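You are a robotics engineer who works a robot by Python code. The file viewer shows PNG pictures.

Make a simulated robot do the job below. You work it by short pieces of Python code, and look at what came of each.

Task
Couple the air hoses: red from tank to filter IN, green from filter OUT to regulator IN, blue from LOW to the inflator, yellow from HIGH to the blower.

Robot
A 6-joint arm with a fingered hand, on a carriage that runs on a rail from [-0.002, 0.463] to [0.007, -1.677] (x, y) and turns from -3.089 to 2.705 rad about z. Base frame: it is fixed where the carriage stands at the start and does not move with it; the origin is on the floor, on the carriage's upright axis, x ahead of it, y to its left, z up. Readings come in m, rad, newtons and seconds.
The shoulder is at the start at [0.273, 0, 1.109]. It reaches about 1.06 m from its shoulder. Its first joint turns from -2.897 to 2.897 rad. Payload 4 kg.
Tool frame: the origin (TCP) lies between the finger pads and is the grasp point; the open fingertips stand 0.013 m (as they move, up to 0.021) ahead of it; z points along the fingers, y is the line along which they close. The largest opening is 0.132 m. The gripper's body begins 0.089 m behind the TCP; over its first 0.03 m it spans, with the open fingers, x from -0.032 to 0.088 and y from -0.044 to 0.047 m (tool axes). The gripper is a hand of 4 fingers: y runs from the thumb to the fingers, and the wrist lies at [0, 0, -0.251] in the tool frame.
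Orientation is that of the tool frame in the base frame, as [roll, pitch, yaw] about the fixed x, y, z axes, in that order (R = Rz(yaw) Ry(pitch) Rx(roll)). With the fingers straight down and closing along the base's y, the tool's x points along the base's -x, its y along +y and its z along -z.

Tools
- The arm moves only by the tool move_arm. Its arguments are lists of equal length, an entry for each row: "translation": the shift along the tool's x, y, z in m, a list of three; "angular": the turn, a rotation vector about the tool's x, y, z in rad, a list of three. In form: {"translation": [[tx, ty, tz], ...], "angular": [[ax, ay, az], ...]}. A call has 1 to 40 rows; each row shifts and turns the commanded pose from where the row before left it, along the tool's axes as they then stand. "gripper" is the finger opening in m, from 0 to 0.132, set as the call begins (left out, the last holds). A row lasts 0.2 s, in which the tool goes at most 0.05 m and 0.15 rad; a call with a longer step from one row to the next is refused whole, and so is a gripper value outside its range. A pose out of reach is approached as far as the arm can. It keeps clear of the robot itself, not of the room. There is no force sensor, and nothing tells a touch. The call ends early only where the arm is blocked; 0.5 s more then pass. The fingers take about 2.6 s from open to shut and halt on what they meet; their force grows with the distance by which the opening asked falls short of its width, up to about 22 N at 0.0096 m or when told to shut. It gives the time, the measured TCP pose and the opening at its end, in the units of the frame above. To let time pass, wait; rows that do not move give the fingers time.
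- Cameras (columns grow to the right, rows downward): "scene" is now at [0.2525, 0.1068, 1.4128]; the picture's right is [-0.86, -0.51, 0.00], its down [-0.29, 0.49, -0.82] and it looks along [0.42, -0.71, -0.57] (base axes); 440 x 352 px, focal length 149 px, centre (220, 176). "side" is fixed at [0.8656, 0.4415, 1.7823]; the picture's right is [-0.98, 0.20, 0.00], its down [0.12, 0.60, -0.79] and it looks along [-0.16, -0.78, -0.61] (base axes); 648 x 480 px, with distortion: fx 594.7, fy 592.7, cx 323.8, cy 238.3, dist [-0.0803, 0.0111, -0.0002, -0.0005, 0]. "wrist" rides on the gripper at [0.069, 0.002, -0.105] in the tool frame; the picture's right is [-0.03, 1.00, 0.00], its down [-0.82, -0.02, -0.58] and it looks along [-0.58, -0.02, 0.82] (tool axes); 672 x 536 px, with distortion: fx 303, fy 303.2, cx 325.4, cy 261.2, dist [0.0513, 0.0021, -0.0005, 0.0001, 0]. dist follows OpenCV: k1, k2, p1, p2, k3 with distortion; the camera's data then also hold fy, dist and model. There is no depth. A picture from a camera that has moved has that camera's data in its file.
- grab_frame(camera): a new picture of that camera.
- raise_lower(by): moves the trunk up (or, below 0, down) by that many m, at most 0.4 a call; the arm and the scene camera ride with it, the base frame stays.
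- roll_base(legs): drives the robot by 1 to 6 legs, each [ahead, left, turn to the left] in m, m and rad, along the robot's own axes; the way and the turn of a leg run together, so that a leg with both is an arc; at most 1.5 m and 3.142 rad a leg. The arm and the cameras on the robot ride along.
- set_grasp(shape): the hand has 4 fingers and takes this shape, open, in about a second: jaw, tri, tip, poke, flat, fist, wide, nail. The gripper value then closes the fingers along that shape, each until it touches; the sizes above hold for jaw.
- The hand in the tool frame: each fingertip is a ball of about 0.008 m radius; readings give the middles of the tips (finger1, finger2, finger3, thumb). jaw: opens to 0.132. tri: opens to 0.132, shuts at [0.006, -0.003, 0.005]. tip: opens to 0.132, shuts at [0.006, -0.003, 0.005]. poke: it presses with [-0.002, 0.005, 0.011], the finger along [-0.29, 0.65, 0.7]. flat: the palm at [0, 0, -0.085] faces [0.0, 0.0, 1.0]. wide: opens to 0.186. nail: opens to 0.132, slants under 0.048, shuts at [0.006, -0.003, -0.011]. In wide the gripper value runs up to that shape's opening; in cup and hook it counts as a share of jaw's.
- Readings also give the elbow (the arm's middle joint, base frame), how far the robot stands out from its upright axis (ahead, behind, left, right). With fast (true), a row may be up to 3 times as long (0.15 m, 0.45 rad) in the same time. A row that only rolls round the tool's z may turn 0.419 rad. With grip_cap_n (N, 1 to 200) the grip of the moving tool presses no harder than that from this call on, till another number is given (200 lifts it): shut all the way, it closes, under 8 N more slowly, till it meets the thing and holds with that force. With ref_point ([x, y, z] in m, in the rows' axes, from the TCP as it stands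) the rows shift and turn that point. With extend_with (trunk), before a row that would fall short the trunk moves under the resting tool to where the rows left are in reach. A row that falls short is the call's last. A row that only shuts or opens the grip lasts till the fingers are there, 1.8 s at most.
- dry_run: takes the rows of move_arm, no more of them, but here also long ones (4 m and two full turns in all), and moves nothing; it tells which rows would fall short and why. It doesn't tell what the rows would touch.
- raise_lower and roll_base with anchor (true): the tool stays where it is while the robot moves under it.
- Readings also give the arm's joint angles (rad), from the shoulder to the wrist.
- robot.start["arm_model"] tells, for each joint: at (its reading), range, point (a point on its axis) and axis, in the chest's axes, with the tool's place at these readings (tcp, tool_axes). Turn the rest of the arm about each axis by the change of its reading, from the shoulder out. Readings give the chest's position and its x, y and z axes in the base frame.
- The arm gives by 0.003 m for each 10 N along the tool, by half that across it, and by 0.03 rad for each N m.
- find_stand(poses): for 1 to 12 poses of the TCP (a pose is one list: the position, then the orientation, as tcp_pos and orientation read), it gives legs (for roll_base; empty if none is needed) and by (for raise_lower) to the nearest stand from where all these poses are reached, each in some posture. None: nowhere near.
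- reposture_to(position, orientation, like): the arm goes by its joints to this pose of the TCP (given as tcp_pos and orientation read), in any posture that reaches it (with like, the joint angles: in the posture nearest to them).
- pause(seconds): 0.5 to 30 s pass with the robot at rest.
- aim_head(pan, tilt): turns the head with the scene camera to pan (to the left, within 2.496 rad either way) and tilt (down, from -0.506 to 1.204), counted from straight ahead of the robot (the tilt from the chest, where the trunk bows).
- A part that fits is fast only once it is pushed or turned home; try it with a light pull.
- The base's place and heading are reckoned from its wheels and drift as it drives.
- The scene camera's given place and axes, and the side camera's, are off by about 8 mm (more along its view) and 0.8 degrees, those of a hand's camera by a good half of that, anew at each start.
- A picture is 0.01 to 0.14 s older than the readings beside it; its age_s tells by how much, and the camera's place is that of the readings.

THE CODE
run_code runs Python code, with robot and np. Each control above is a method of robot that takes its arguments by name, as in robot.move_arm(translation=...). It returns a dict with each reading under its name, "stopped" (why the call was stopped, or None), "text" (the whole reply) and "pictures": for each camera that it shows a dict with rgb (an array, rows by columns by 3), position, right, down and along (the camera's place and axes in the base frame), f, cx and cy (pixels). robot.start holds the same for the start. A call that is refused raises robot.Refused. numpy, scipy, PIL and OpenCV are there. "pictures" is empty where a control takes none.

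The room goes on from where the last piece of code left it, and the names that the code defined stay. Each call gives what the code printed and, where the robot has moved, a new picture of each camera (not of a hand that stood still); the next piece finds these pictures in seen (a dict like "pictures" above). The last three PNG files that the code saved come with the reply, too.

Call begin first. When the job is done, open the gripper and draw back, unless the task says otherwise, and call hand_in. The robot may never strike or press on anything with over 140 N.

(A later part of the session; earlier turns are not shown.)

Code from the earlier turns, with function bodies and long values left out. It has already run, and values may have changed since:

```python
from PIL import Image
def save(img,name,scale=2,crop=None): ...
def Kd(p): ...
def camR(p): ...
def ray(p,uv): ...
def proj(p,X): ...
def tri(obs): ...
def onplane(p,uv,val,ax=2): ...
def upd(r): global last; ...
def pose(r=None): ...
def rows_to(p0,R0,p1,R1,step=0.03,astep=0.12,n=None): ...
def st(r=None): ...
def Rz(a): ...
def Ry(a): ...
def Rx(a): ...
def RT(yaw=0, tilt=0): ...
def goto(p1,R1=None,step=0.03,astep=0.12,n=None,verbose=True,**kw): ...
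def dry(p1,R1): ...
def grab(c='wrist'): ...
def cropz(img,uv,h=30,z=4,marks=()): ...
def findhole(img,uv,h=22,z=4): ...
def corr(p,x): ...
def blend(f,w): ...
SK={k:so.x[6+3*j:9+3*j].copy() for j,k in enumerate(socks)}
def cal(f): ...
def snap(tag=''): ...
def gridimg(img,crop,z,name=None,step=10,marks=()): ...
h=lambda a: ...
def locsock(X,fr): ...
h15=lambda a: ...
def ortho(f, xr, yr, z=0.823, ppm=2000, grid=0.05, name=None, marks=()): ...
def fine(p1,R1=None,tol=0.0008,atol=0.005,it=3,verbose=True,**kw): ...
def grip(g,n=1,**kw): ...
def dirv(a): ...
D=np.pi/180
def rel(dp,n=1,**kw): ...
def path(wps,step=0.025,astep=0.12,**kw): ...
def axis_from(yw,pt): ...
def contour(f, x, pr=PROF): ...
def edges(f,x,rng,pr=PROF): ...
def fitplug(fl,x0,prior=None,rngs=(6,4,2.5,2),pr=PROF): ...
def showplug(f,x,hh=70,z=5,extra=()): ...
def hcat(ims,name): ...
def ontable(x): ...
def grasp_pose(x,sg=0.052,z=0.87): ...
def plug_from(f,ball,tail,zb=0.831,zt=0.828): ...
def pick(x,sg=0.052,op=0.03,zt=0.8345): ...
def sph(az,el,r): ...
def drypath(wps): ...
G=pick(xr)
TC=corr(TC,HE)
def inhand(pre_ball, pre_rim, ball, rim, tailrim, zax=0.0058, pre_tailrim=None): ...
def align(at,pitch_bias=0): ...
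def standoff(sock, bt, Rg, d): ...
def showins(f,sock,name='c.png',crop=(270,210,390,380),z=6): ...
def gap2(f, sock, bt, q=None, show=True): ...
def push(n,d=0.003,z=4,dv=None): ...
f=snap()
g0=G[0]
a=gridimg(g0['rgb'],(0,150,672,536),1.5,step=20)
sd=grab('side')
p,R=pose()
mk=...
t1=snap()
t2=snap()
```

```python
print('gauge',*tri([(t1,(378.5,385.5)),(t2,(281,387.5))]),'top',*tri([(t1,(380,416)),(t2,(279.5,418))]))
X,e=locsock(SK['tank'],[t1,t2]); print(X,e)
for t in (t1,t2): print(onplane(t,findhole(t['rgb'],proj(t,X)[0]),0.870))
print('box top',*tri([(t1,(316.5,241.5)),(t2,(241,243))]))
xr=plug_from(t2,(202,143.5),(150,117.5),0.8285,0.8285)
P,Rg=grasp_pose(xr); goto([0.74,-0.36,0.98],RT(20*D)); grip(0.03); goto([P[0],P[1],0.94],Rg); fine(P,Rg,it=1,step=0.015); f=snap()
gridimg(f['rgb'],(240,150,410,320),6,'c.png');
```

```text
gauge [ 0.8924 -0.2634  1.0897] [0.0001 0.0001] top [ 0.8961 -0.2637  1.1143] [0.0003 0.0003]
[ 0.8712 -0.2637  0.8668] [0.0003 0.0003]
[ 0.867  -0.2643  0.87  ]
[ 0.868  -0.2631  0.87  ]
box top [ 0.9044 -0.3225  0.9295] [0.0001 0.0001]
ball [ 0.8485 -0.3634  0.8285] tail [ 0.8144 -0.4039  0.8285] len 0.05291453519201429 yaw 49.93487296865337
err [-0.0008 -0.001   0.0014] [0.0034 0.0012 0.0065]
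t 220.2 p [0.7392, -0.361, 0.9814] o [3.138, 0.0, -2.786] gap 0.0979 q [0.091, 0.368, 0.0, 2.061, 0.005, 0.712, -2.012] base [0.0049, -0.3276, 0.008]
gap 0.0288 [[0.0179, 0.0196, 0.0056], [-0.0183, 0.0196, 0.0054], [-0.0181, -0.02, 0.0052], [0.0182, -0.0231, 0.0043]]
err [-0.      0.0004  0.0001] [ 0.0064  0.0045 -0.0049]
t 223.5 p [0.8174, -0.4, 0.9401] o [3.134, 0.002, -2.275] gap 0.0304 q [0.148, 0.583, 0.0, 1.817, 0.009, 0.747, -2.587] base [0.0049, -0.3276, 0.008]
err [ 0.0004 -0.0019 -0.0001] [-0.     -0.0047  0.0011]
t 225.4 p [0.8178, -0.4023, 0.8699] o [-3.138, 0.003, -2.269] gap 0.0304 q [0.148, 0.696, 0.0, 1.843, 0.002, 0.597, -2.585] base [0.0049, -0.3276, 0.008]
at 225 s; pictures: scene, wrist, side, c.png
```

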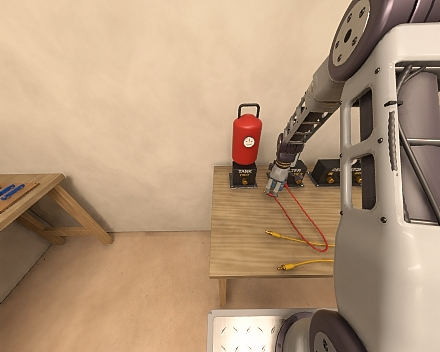

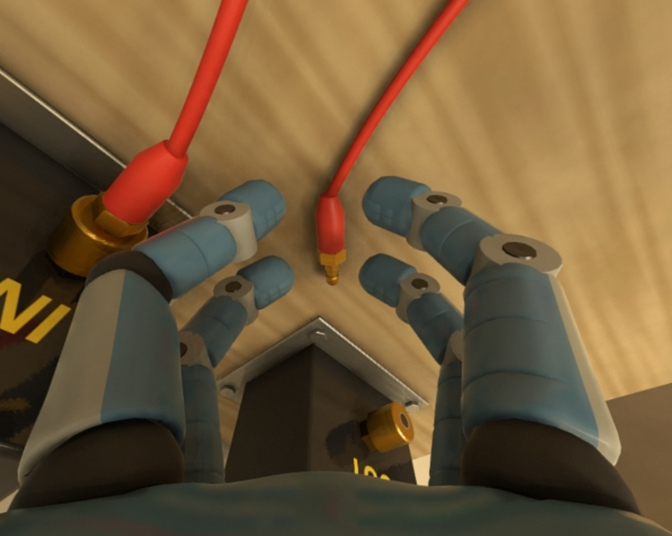

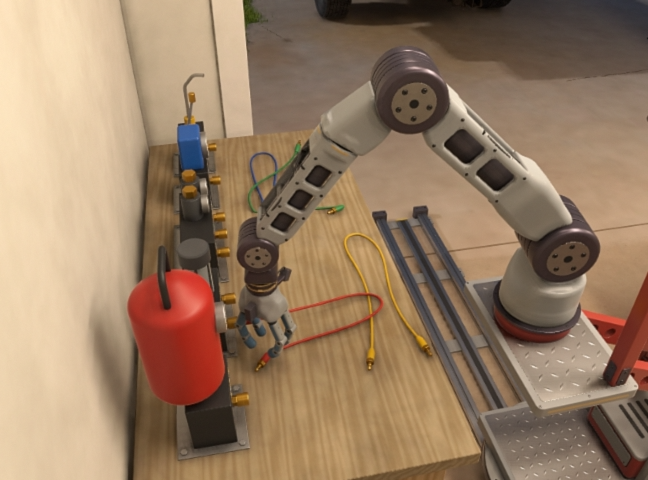

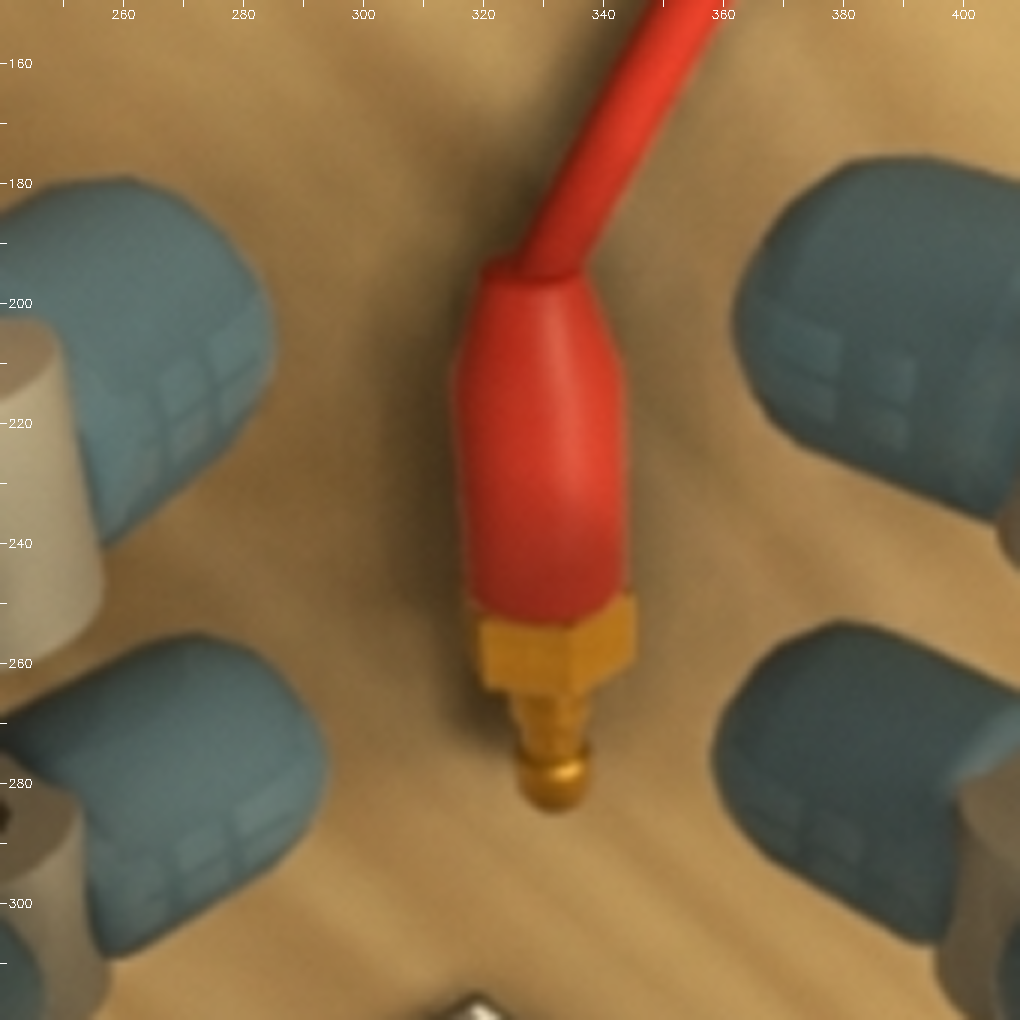

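```python
xr=plug_from(f,(331.8,278.5),(328.2,193),0.8285,0.8285)
G=pick(xr,op=0.028)
```

```text
ball [ 0.8485 -0.3627  0.8285] tail [ 0.8132 -0.4073  0.8285] len 0.056829985723460694 yaw 51.68204568375467
gap 0.0268 [[0.0184, 0.0203, 0.0046], [-0.0179, 0.02, 0.0051], [-0.0184, -0.0187, 0.0053], [0.0183, -0.0216, 0.0051]]
err [ 0.0027 -0.0005 -0.0002] [ 0.0006 -0.0025  0.0006]
t 227.9 p [0.8213, -0.4011, 0.8478] o [-3.14, 0.002, -2.239] gap 0.028 q [0.147, 0.74, 0.0, 1.836, 0.003, 0.56, -2.616] base [0.0049, -0.3276, 0.008]
t 228.8 p [0.8198, -0.3995, 0.8345] o [-3.141, 0.002, -2.239] gap 0.0281 q [0.145, 0.764, 0.0, 1.836, 0.003, 0.538, -2.613] base [0.0049, -0.3276, 0.008]
gap 0.0001 [[0.0176, 0.0096, 0.007], [-0.0173, 0.0141, 0.0049], [-0.0183, -0.0133, 0.0048], [0.018, -0.0084, 0.0076]]
gap 0.0004 [[0.0174, 0.0091, 0.0054], [-0.0181, 0.0138, 0.0052], [-0.0175, -0.0117, 0.0041], [0.0178, -0.0064, 0.0055]]
t 231.9 p [0.8215, -0.4017, 0.8566] o [-3.14, 0.002, -2.238] gap 0.0003 q [0.147, 0.723, 0.0, 1.836, 0.003, 0.579, -2.615] base [0.0049, -0.3276, 0.008]
at 232 s; pictures: scene, wrist, side, c.png
```

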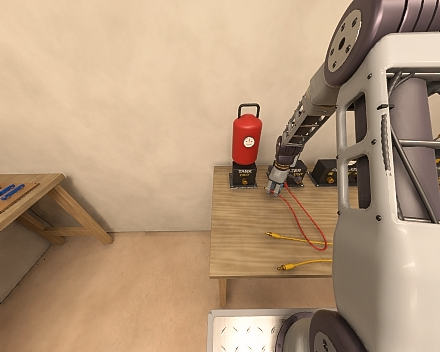

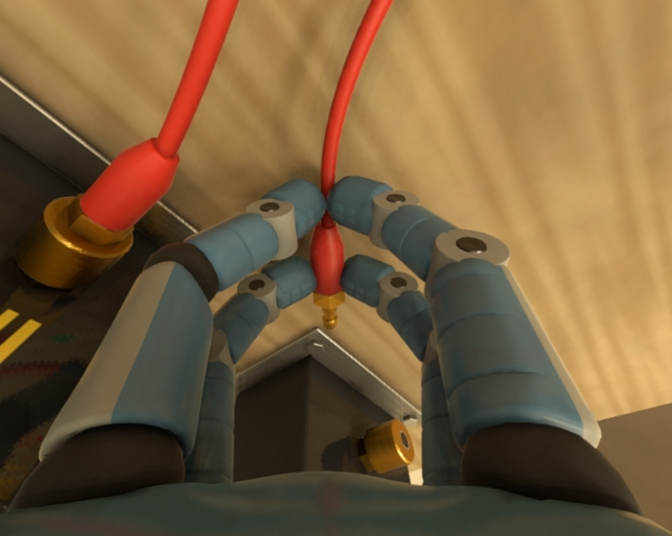

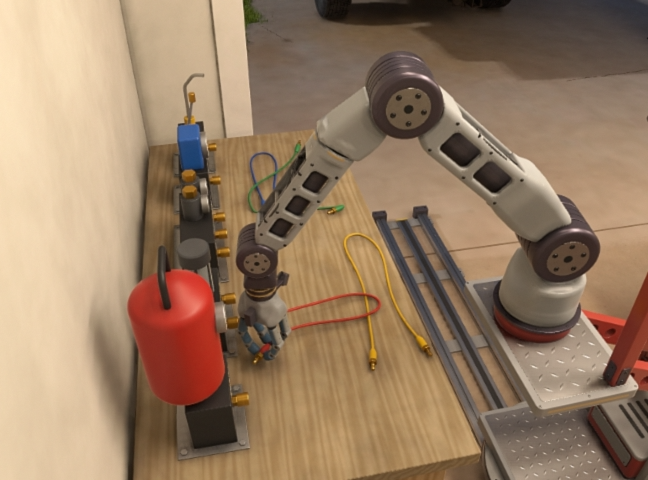

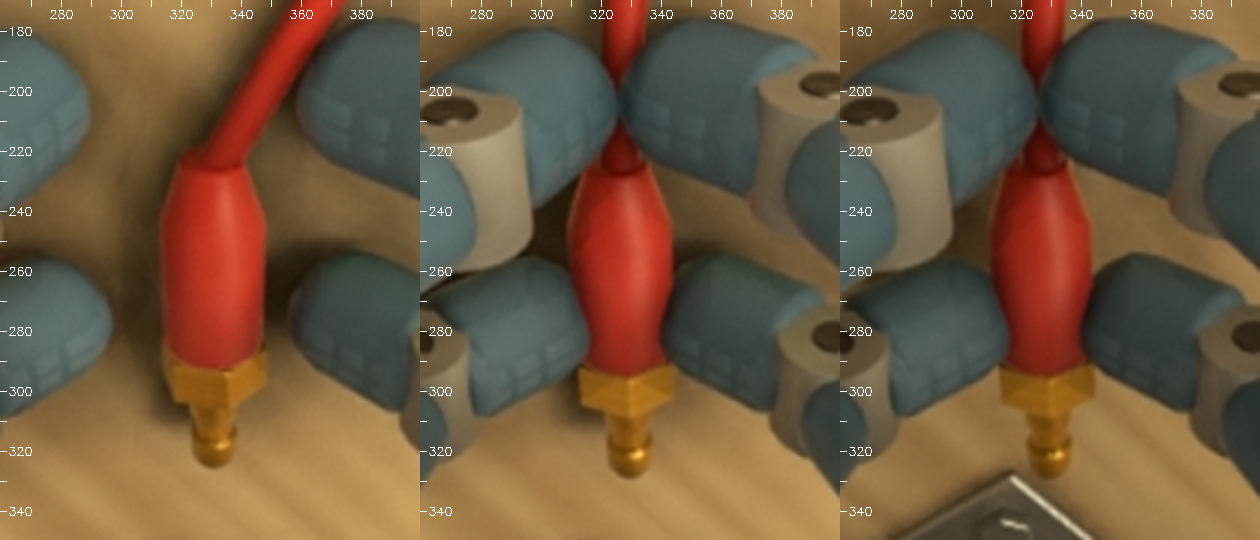

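```python
pre=((330.7,318.5),(331,292.3)); ptr=(331,226.5)
bt,at=inhand(*pre,(329.5,322),(329,294.7),(326.5,227.5),pre_tailrim=ptr)
SK['tank']=np.array([0.868,-0.2637,0.870])
Ri=RT(0,0)@Rz(np.arctan2(at[1],-at[0])); print(Ri@at)
P=standoff(SK['tank'],bt,Ri,0.025); print(P)
path([([0.79,-0.37,0.875],RT(40*D)),([0.775,-0.31,0.878],RT(15*D)),(P-[0.02,0,0],Ri)],step=0.015,astep=0.08)
goto(P,Ri,step=0.01); f=snap(); showins(f,SK['tank']);
```

```text
pre [-0.0447  0.001   0.0041] [-0.4053  3.0286] [ 0.  -0.3 -0.   0.8  0.   0.  -0.4]
held [-0.0447  0.0004  0.0017] [0.9102 4.7404] [ 0.2 -0.3 -0.3  0.7  0.1 -0.4 -0.1]
[0.9966 0.     0.0826]
[ 0.7983 -0.2634  0.8717]
err [-0.0012  0.002   0.0017] [-0.0006 -0.002  -0.0037]
t 235.2 p [0.7771, -0.2614, 0.8734] o [-3.141, 0.002, 3.122] gap 0.0003 q [-0.117, 0.63, 0.0, 1.983, 0.0, 0.529, -1.428] base [0.0049, -0.3276, 0.008]
err [0.0006 0.0001 0.    ] [ 0.0016 -0.     -0.0037]
t 236.1 p [0.7989, -0.2633, 0.8717] o [3.14, 0.0, 3.122] gap 0.0003 q [-0.106, 0.665, 0.0, 1.911, 0.002, 0.565, -1.44] base [0.0049, -0.3276, 0.008]
at 236 s; pictures: scene, wrist, side, c.png
```

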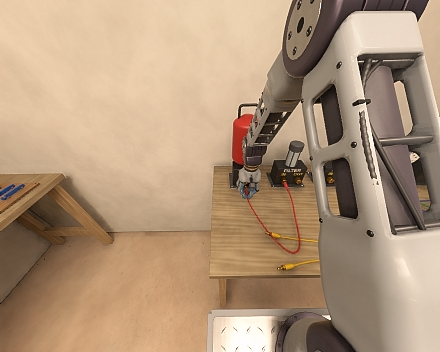

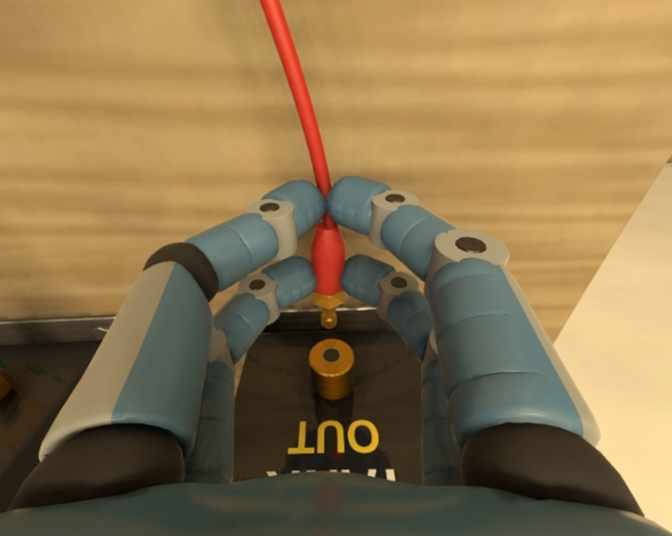

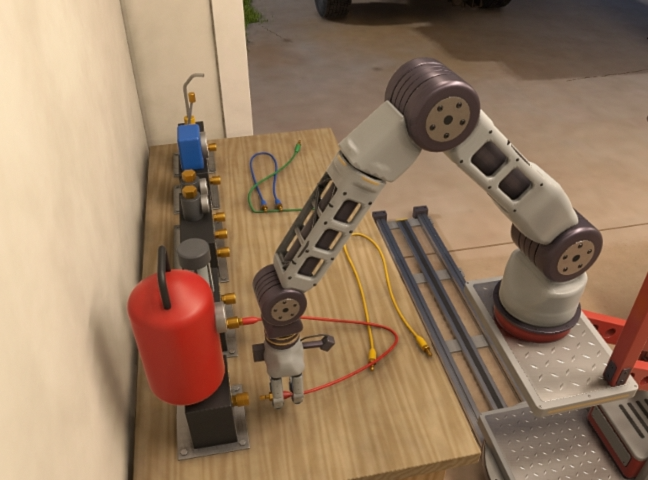

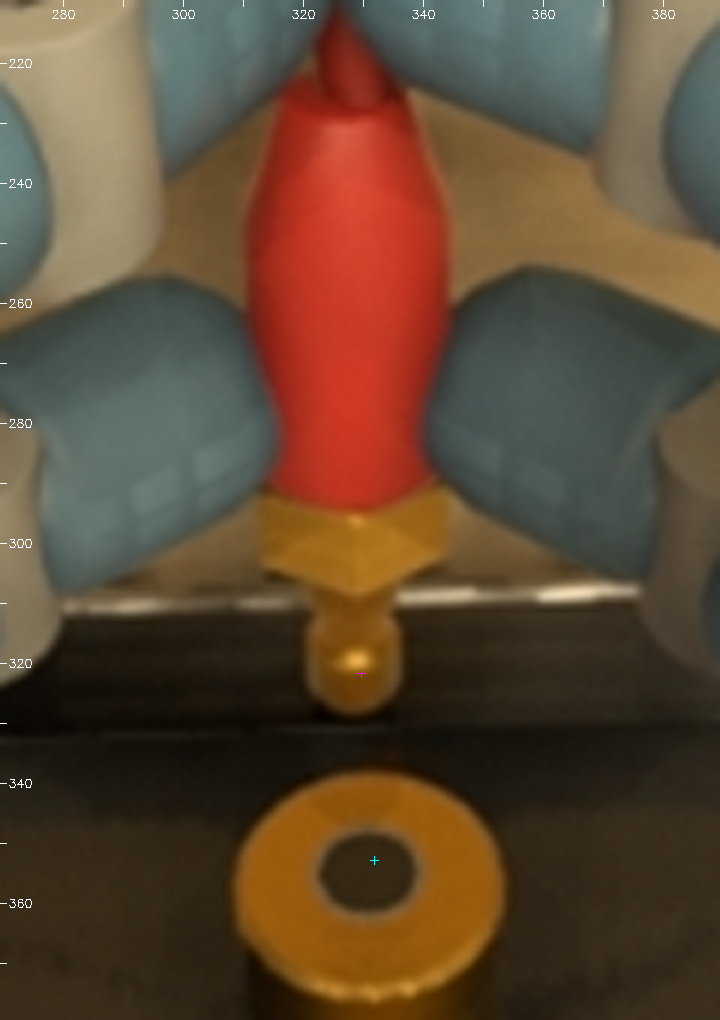

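```python
def gap2(f,sock,bt,q=None,show=True):
    if q is None: q=findhole(f['rgb'],proj(f,sock)[0])
    X=onplane(f,q,0.870,2)
    Rt=camR(f)@camR(TC).T; ball=f['position']+Rt@(bt-TC['position'])
    if show: print('hole px',q,'X',X,'ball',ball,'gap',X-ball)
    return X-ball
def servo(sock):
    f=snap(); g=gap2(f,sock,bt)
    rel(g-[0.015,0,0],2); f=snap(); g=gap2(f,sock,bt)
    if abs(g[1])>0.0008 or abs(g[2])>0.0008:
        rel(g-[0.014,0,0],1); f=snap(); g=gap2(f,sock,bt)
    rel(g-[0.008,0,0],2); st()
bt,at=inhand(*pre,(328.5,321.3),(328.5,294.7),(327,229),pre_tailrim=ptr)
servo(SK['tank']); push(4)
```

```text
pre [-0.0447  0.001   0.0041] [-0.4053  3.0286] [ 0.  -0.3 -0.   0.8  0.   0.  -0.4]
held [-0.0448 -0.0001  0.0024] [0.1703 3.0495] [ 0.2 -0.5 -0.3  1.   0.1 -0.6 -0.2]
hole px [330.9316 354.7842] X [ 0.8696 -0.2643  0.87  ] ball [ 0.8437 -0.2648  0.8689] gap [0.0259 0.0005 0.0011]
hole px [328.3413 339.3357] X [ 0.8692 -0.2646  0.87  ] ball [ 0.8551 -0.264   0.8699] gap [ 0.0141 -0.0006  0.0001]
t 238.3 p [0.8148, -0.2629, 0.8724] o [3.14, 0.002, 3.122] gap 0.0003 q [-0.103, 0.686, 0.0, 1.857, 0.002, 0.599, -1.443] base [0.0049, -0.3276, 0.008]
0 moved [2.4 0.  0.6] [3.14, 0.0, 3.122] 0.0003
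1 moved [6.7 0.2 0.1] [3.14, 0.002, 3.122] 0.0003
2 moved [ 8.3 -0.3  0. ] [3.141, -0.002, 3.125] 0.0004
3 moved [9.6 1.1 1.9] [3.141, -0.004, 3.126] 0.0003
at 240 s; pictures: scene, wrist, side, c.png
```

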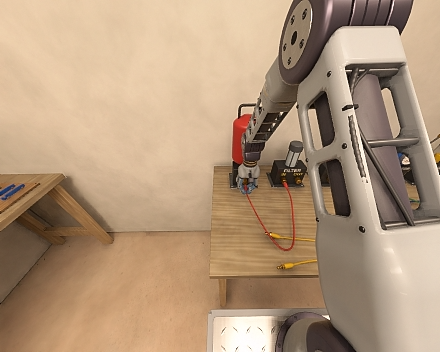

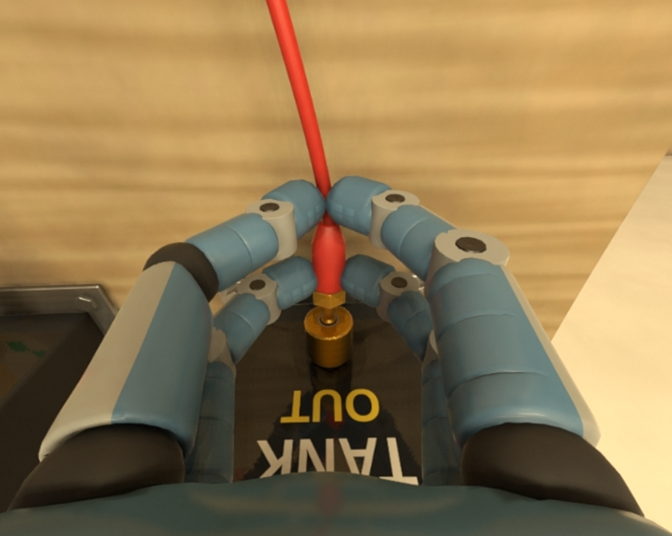

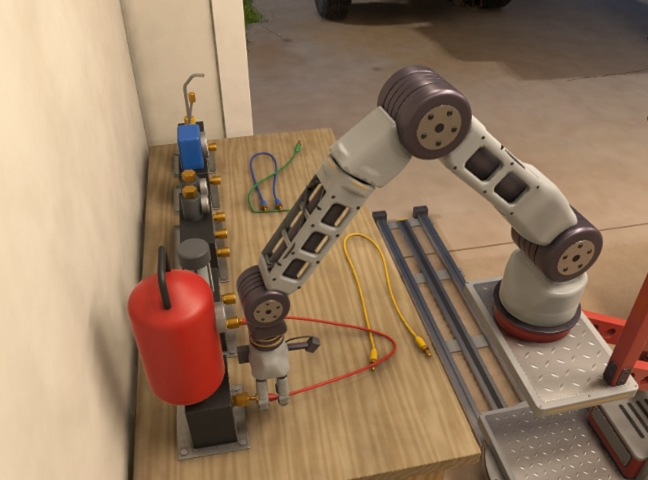

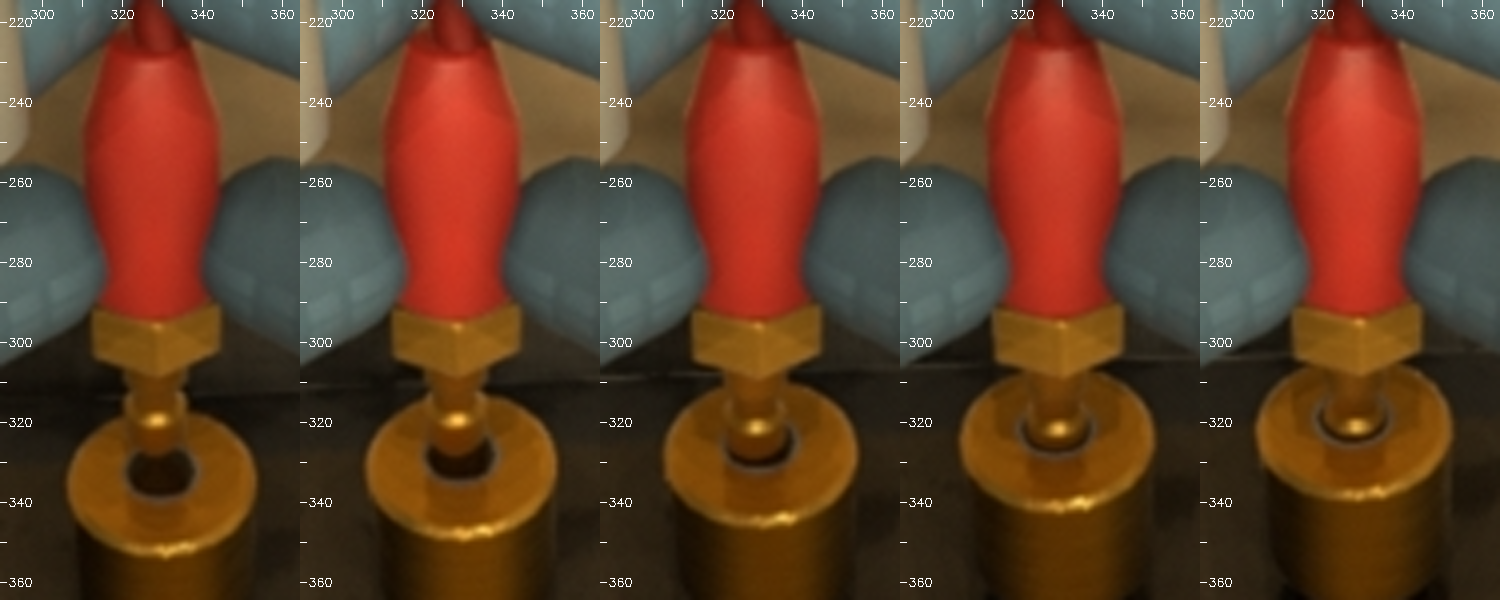

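```python
rel([0,0,0.0015]); push(5,0.0035,z=3); st()
```

```text
0 moved [1.3 0.6 0.1] [-3.142, -0.01, 3.127] 0.0003
1 moved [ 5.7 -0.3  1.1] [-3.141, -0.005, 3.127] 0.0004
2 moved [ 6.2 -0.4  1. ] [3.14, -0.011, 3.127] 0.0004
3 moved [6.5 0.6 0.3] [-3.14, -0.013, 3.127] 0.0004
4 moved [12.6  0.3  2.3] [-3.14, -0.011, 3.131] 0.0004
t 243.2 p [0.8374, -0.2623, 0.8761] o [-3.14, -0.011, 3.131] gap 0.0004 q [-0.099, 0.723, 0.0, 1.766, 0.003, 0.665, -1.454] base [0.0049, -0.3277, 0.008]
at 243 s; pictures: scene, wrist, side, c.png
```

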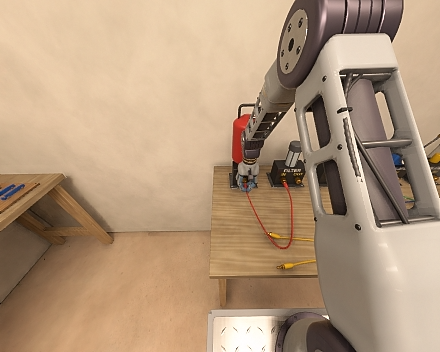

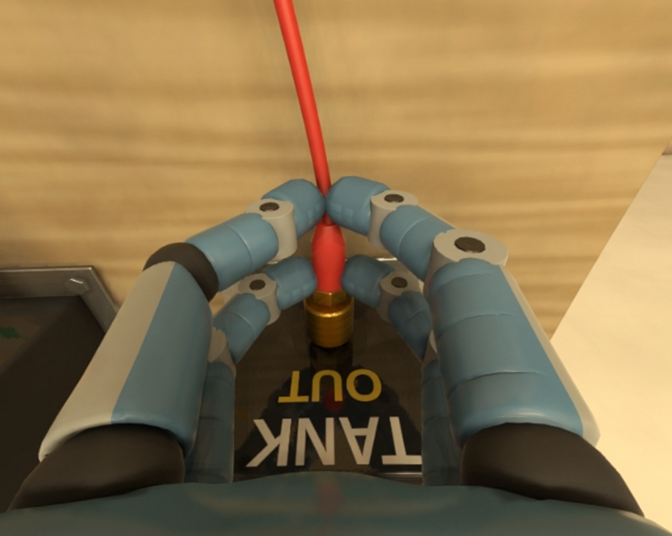

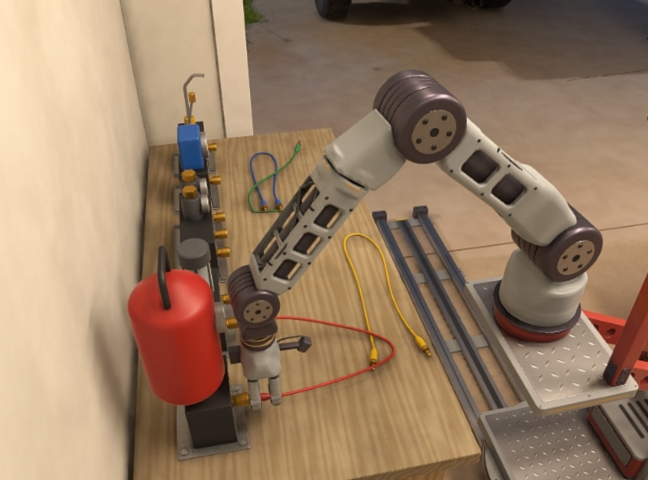

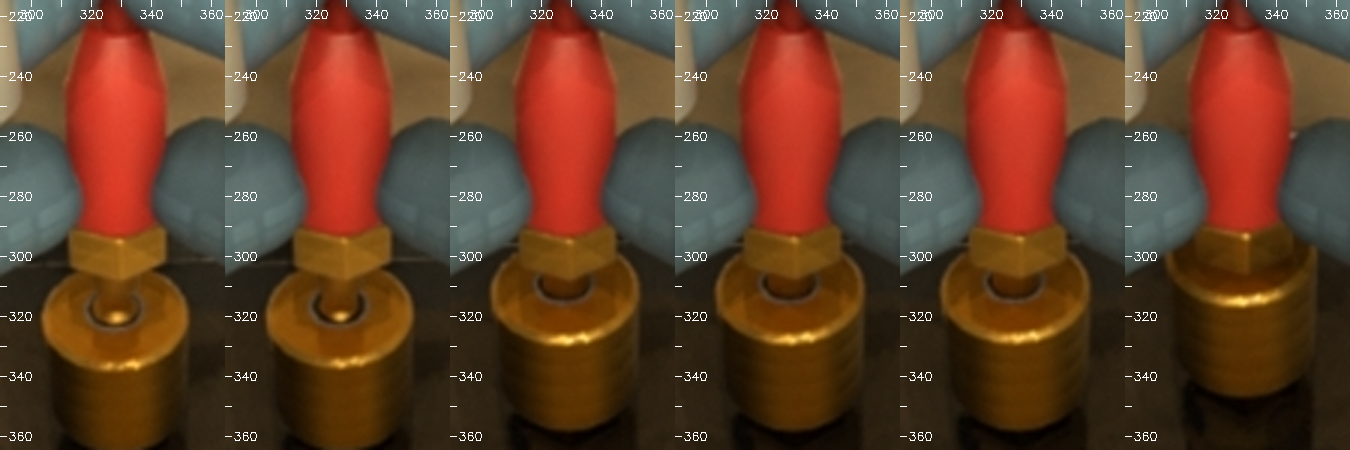

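```python
rel([0.003,0,0]); st(); push(4,-0.0042); st()
```

```text
t 244.3 p [0.8388, -0.2626, 0.8764] o [-3.141, -0.015, 3.129] gap 0.0003 q [-0.099, 0.726, 0.0, 1.759, 0.002, 0.672, -1.454] base [0.0049, -0.3277, 0.008]
0 moved [-0.4  0.   0. ] [3.141, -0.009, 3.13] 0.0004
1 moved [ 0.3 -0.7 -1.8] [-3.141, -0.002, 3.126] 0.0004
2 moved [-0.1 -0.7 -1.7] [3.141, 0.001, 3.127] 0.0004
3 moved [-2.  -1.  -0.9] [3.14, 0.008, 3.125] 0.0003
t 246.6 p [0.8368, -0.2636, 0.8755] o [3.14, 0.008, 3.125] gap 0.0003 q [-0.099, 0.709, 0.0, 1.791, 0.002, 0.632, -1.45] base [0.0049, -0.3276, 0.008]
at 247 s; pictures: scene, wrist, side, c.png
```

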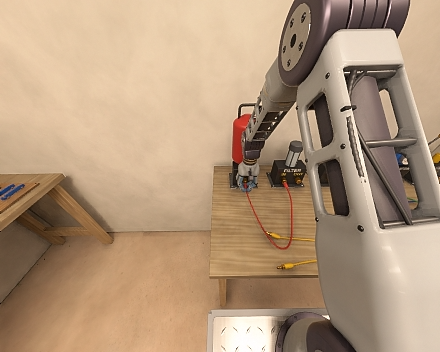

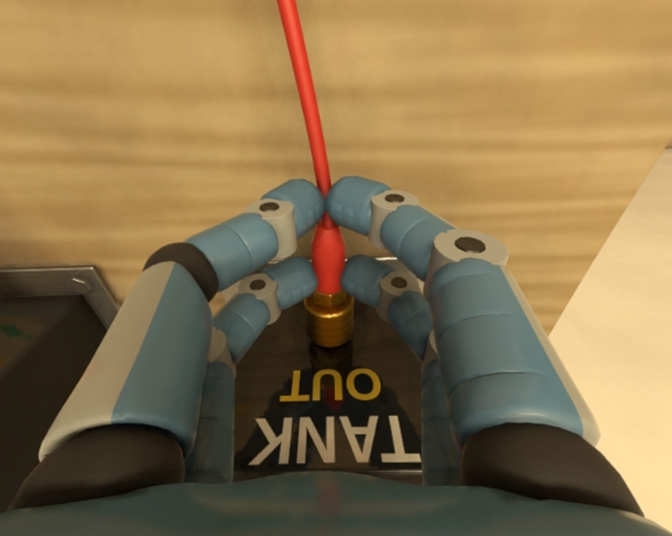

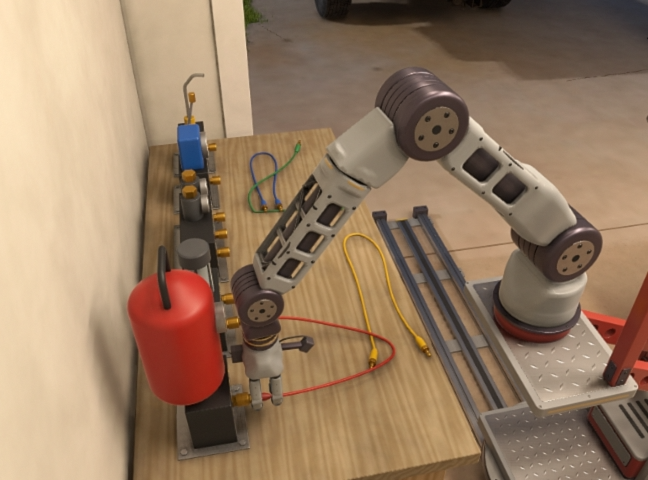

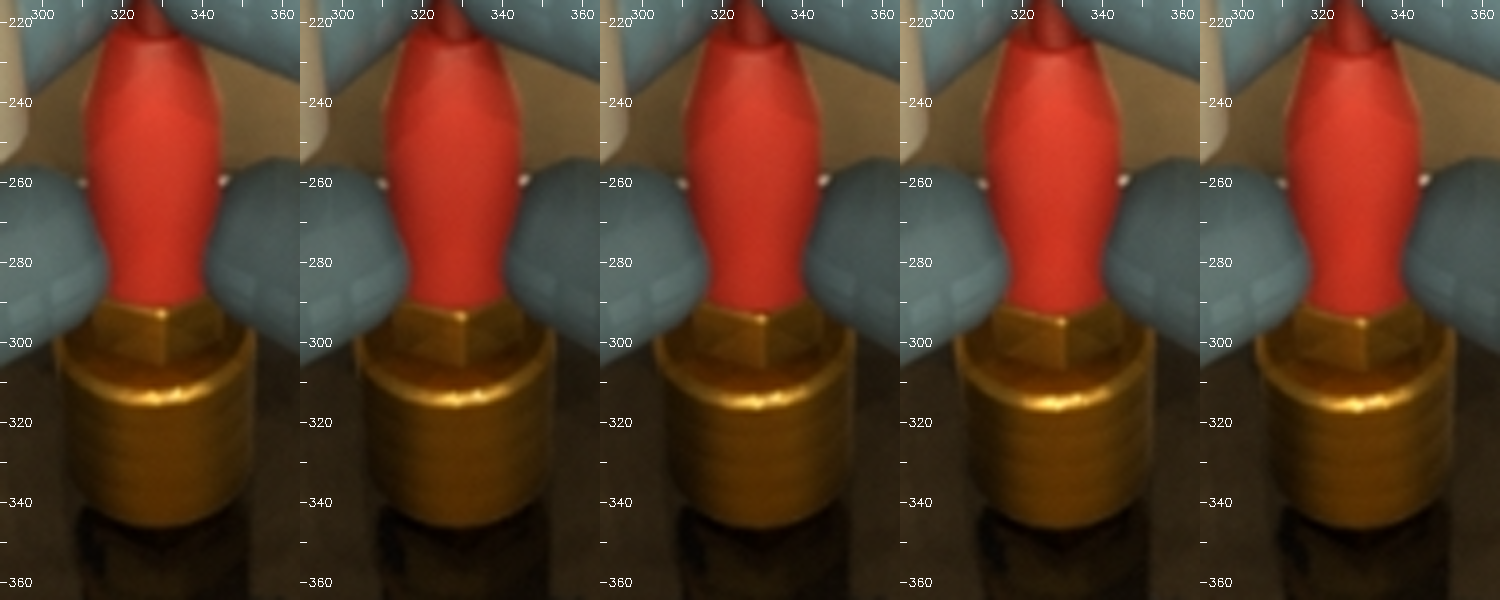

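```python
rel([0.005,0,0]); grip(0.04); rel([-0.02,0,0.05],4); goto([0.68,-0.30,1.08],RT(0)); grip(0.132)
upd(robot.roll_base(legs=[[0,-0.40,0]])); st()
goto([0.62,-0.50,1.14],RT(0,-0.15)); f=snap(); ortho(f,(0.44,0.93),(-0.85,-0.15),z=0.825,ppm=1600,name='o.png')
goto([0.62,-0.98,1.14],RT(0,-0.15)); f=snap(); ortho(f,(0.44,0.93),(-1.35,-0.65),z=0.825,ppm=1600,name='o2.png');
```

```text
gap 0.04 [[0.018, 0.0282, 0.0049], [-0.0175, 0.0279, 0.0049], [-0.0178, -0.0288, 0.0062], [0.0181, -0.0283, 0.0054]]
err [0.0026 0.0007 0.0019] [0.0006 0.003  0.0026]
t 251.5 p [0.6826, -0.2993, 1.0819] o [3.141, -0.003, -3.139] gap 0.0399 q [-0.049, 0.106, 0.0, 2.108, 0.003, 0.929, -1.518] base [0.0049, -0.3276, 0.008]
gap 0.1321 [[0.0186, 0.0733, 0.0061], [-0.0174, 0.0743, 0.0044], [-0.0183, -0.0743, 0.0062], [0.0186, -0.0735, 0.0055]]
t 255.7 p [0.6848, -0.702, 1.0811] o [3.139, -0.005, -3.141] gap 0.1321 q [-0.047, 0.108, 0.0, 2.108, 0.003, 0.93, -1.518] base [0.0046, -0.7267, 0.005]
err [-0.0017  0.0014 -0.001 ] [-0.0026  0.     -0.0022]
t 258.3 p [0.6183, -0.4986, 1.139] o [-3.139, -0.15, 3.139] gap 0.1321 q [-0.527, 0.119, 0.0, 1.93, 0.08, 1.223, -1.066] base [0.0046, -0.7272, 0.005]
err [ 0.0024  0.0001 -0.0009] [ 0.0065  0.002  -0.0016]
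t 262.2 p [0.6224, -0.9799, 1.1391] o [3.135, -0.152, 3.141] gap 0.1321 q [0.595, 0.166, 0.0, 1.871, -0.082, 1.236, -2.126] base [0.0045, -0.7272, 0.007]
at 262 s; pictures: scene, wrist, side, o.png, o2.png
```

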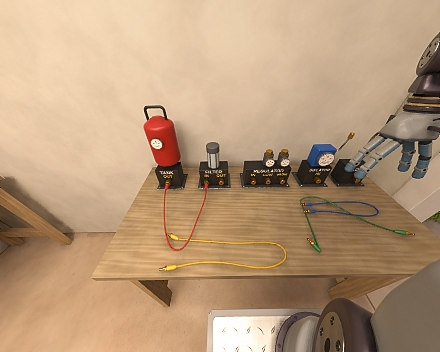

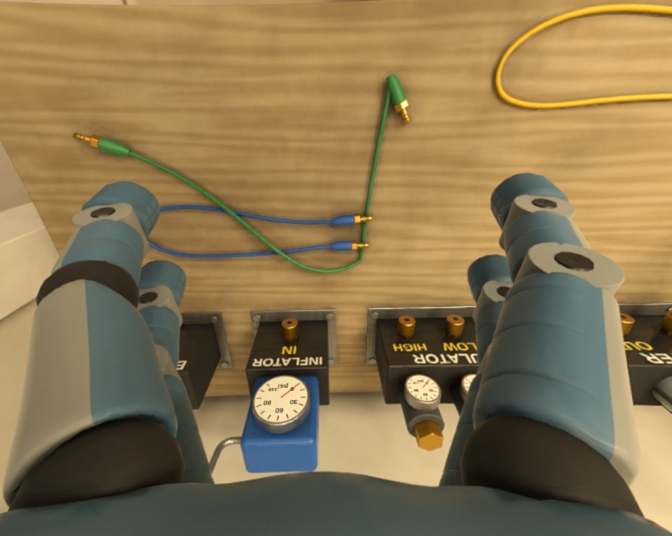

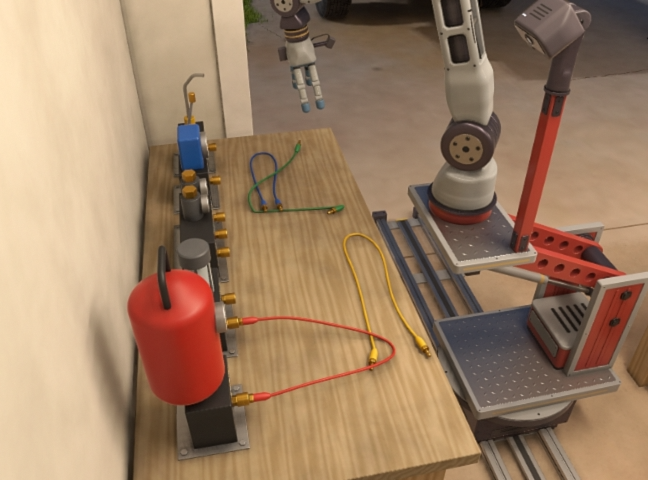

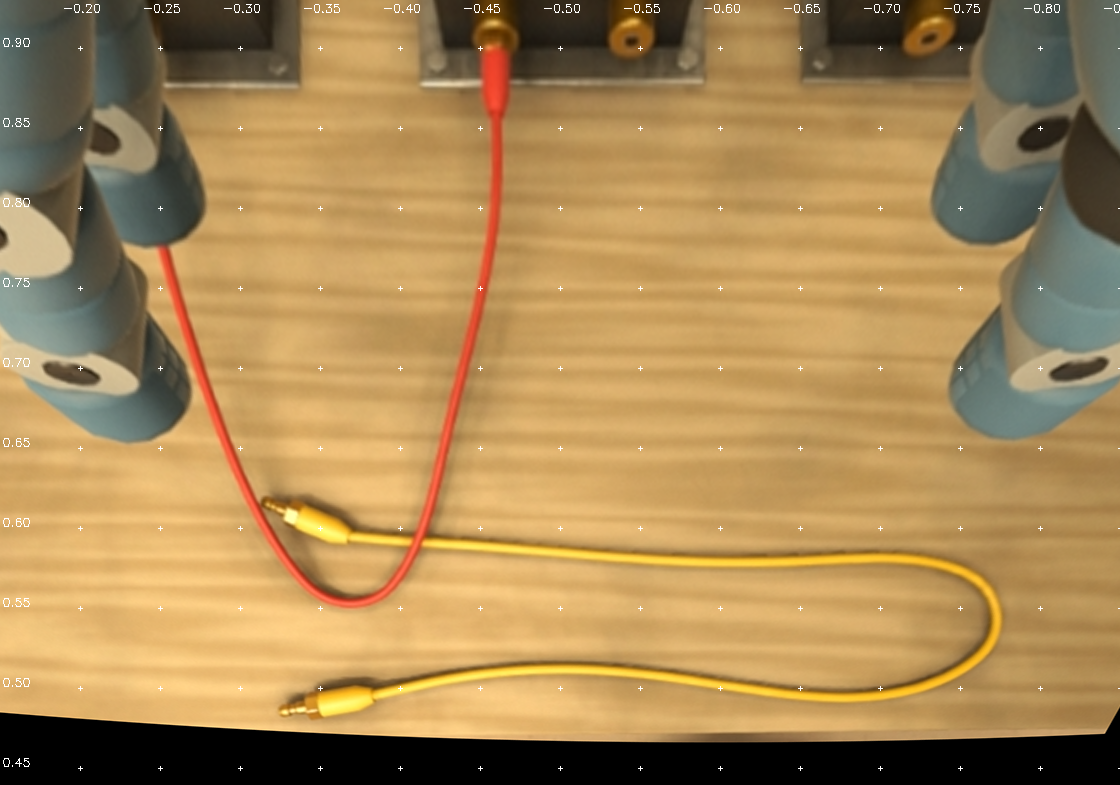

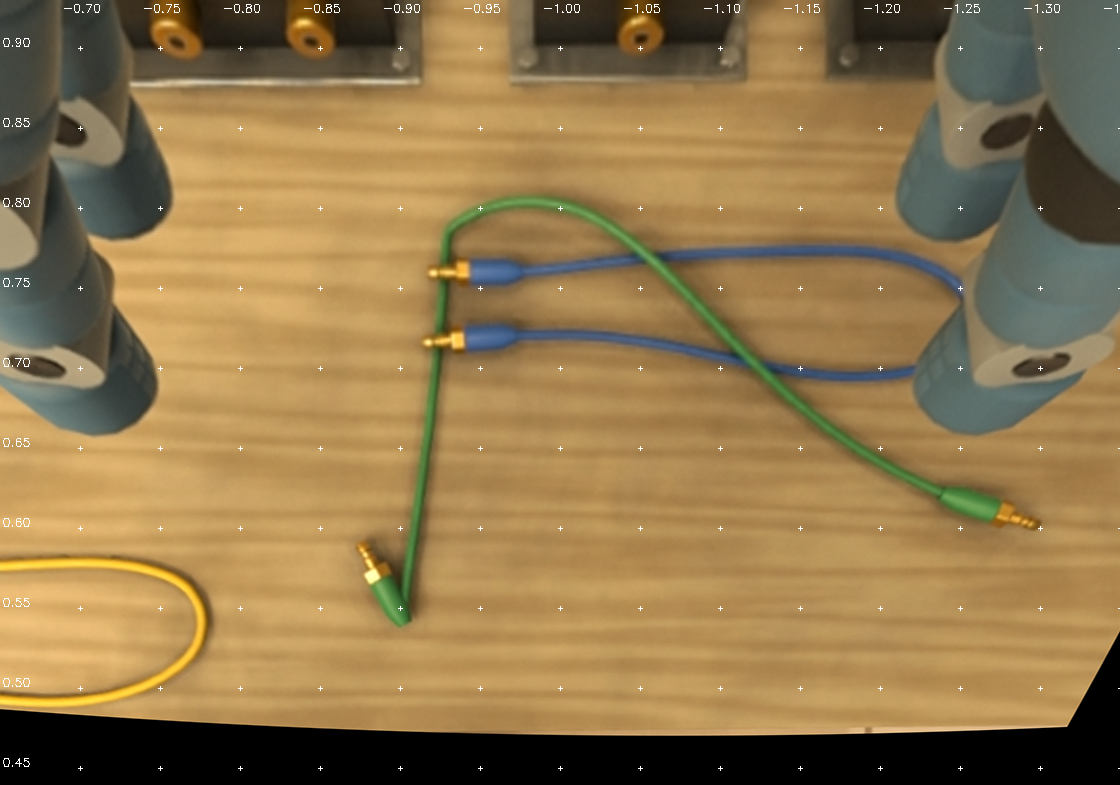

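```python
xg=np.array([0.602,-1.299,0.829,-108*D,0.0])
def hover(x,op=0.04):
    P,Rg=grasp_pose(x); goto([P[0],P[1],0.94],Rg); grip(op); fine(P,Rg,it=1,step=0.015); f=snap()
    gridimg(f['rgb'],(240,150,410,320),6,'c.png'); return f
f=hover(xg)
```

```text
err [0.0005 0.0002 0.0007] [-0.0008  0.0009 -0.0016]
t 265.8 p [0.6186, -1.2493, 0.9407] o [-3.141, 0.001, 1.255] gap 0.1321 q [0.998, 0.726, 0.0, 1.532, -0.002, 0.887, -0.677] base [0.0045, -0.7272, 0.007]
gap 0.0409 [[0.0176, 0.0262, 0.0057], [-0.0183, 0.0268, 0.0049], [-0.0184, -0.0258, 0.0048], [0.0174, -0.0307, 0.0052]]
err [ 0.0004 -0.0025 -0.002 ] [-0.0014  0.0021  0.0004]
t 269.8 p [0.6185, -1.252, 0.868] o [-3.14, 0.002, 1.257] gap 0.0398 q [0.998, 0.833, 0.0, 1.55, -0.002, 0.759, -0.679] base [0.0045, -0.7272, 0.005]
at 270 s; pictures: scene, wrist, side, c.png
```

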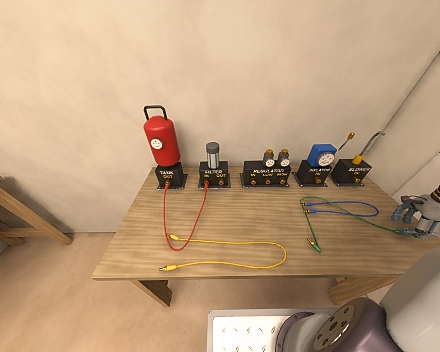

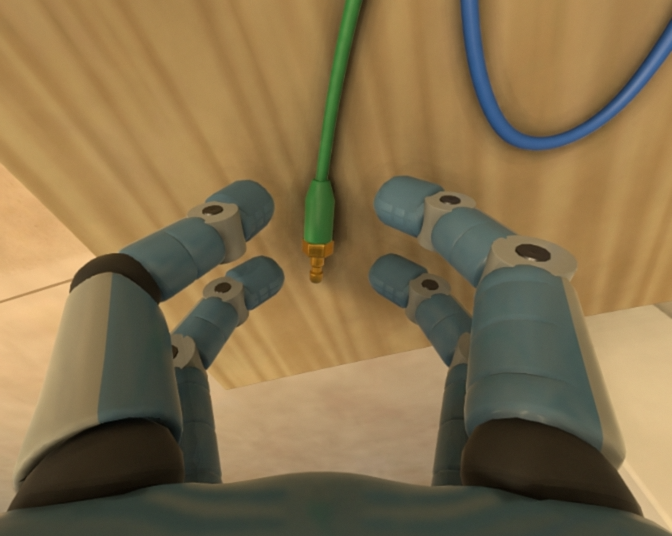

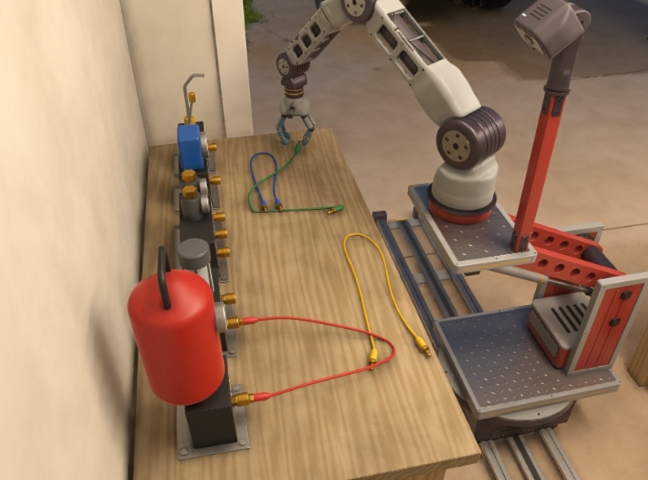

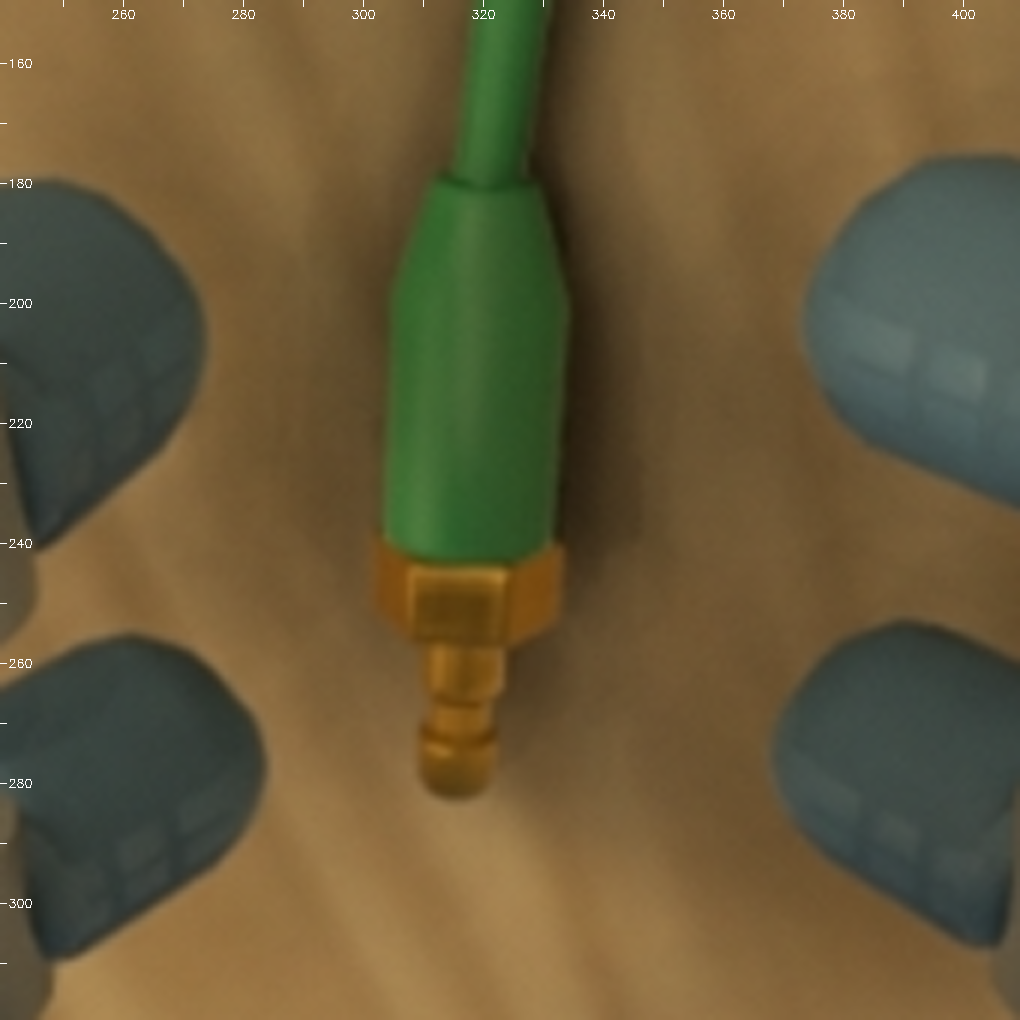

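```python
xg=plug_from(f,(315.6,276.5),(320.3,178),0.8345,0.8255)
G=pick(xg)
```

```text
ball [ 0.599  -1.2871  0.8345] tail [ 0.6201 -1.2352  0.8255] len 0.05679817869157518 yaw -112.10966821054495
gap 0.0291 [[0.0188, 0.0228, 0.0054], [-0.017, 0.0216, 0.0052], [-0.0181, -0.0217, 0.0052], [0.0179, -0.023, 0.0051]]
err [ 0.0016 -0.0012 -0.0003] [ 0.0015  0.0011 -0.0079]
t 272.7 p [0.6186, -1.2442, 0.8477] o [-3.14, -0.001, 1.177] gap 0.0291 q [0.995, 0.855, 0.0, 1.576, -0.002, 0.712, -0.593] base [0.0046, -0.7272, 0.005]
t 273.7 p [0.6183, -1.244, 0.8352] o [-3.14, -0.001, 1.179] gap 0.029 q [0.995, 0.878, 0.0, 1.571, -0.002, 0.695, -0.593] base [0.0046, -0.7272, 0.007]
gap 0.0003 [[0.0184, 0.0098, 0.006], [-0.0183, 0.0138, 0.0049], [-0.0181, -0.0143, 0.004], [0.018, -0.006, 0.0064]]
gap 0.0 [[0.0183, 0.0085, 0.0062], [-0.018, 0.0133, 0.0037], [-0.018, -0.0118, 0.0044], [0.0181, -0.0051, 0.0056]]
t 276.8 p [0.6166, -1.243, 0.8566] o [-3.14, -0.001, 1.179] gap 0.0 q [0.995, 0.838, 0.0, 1.58, -0.002, 0.726, -0.595] base [0.0046, -0.7272, 0.005]
at 277 s; pictures: scene, wrist, side, c.png
```

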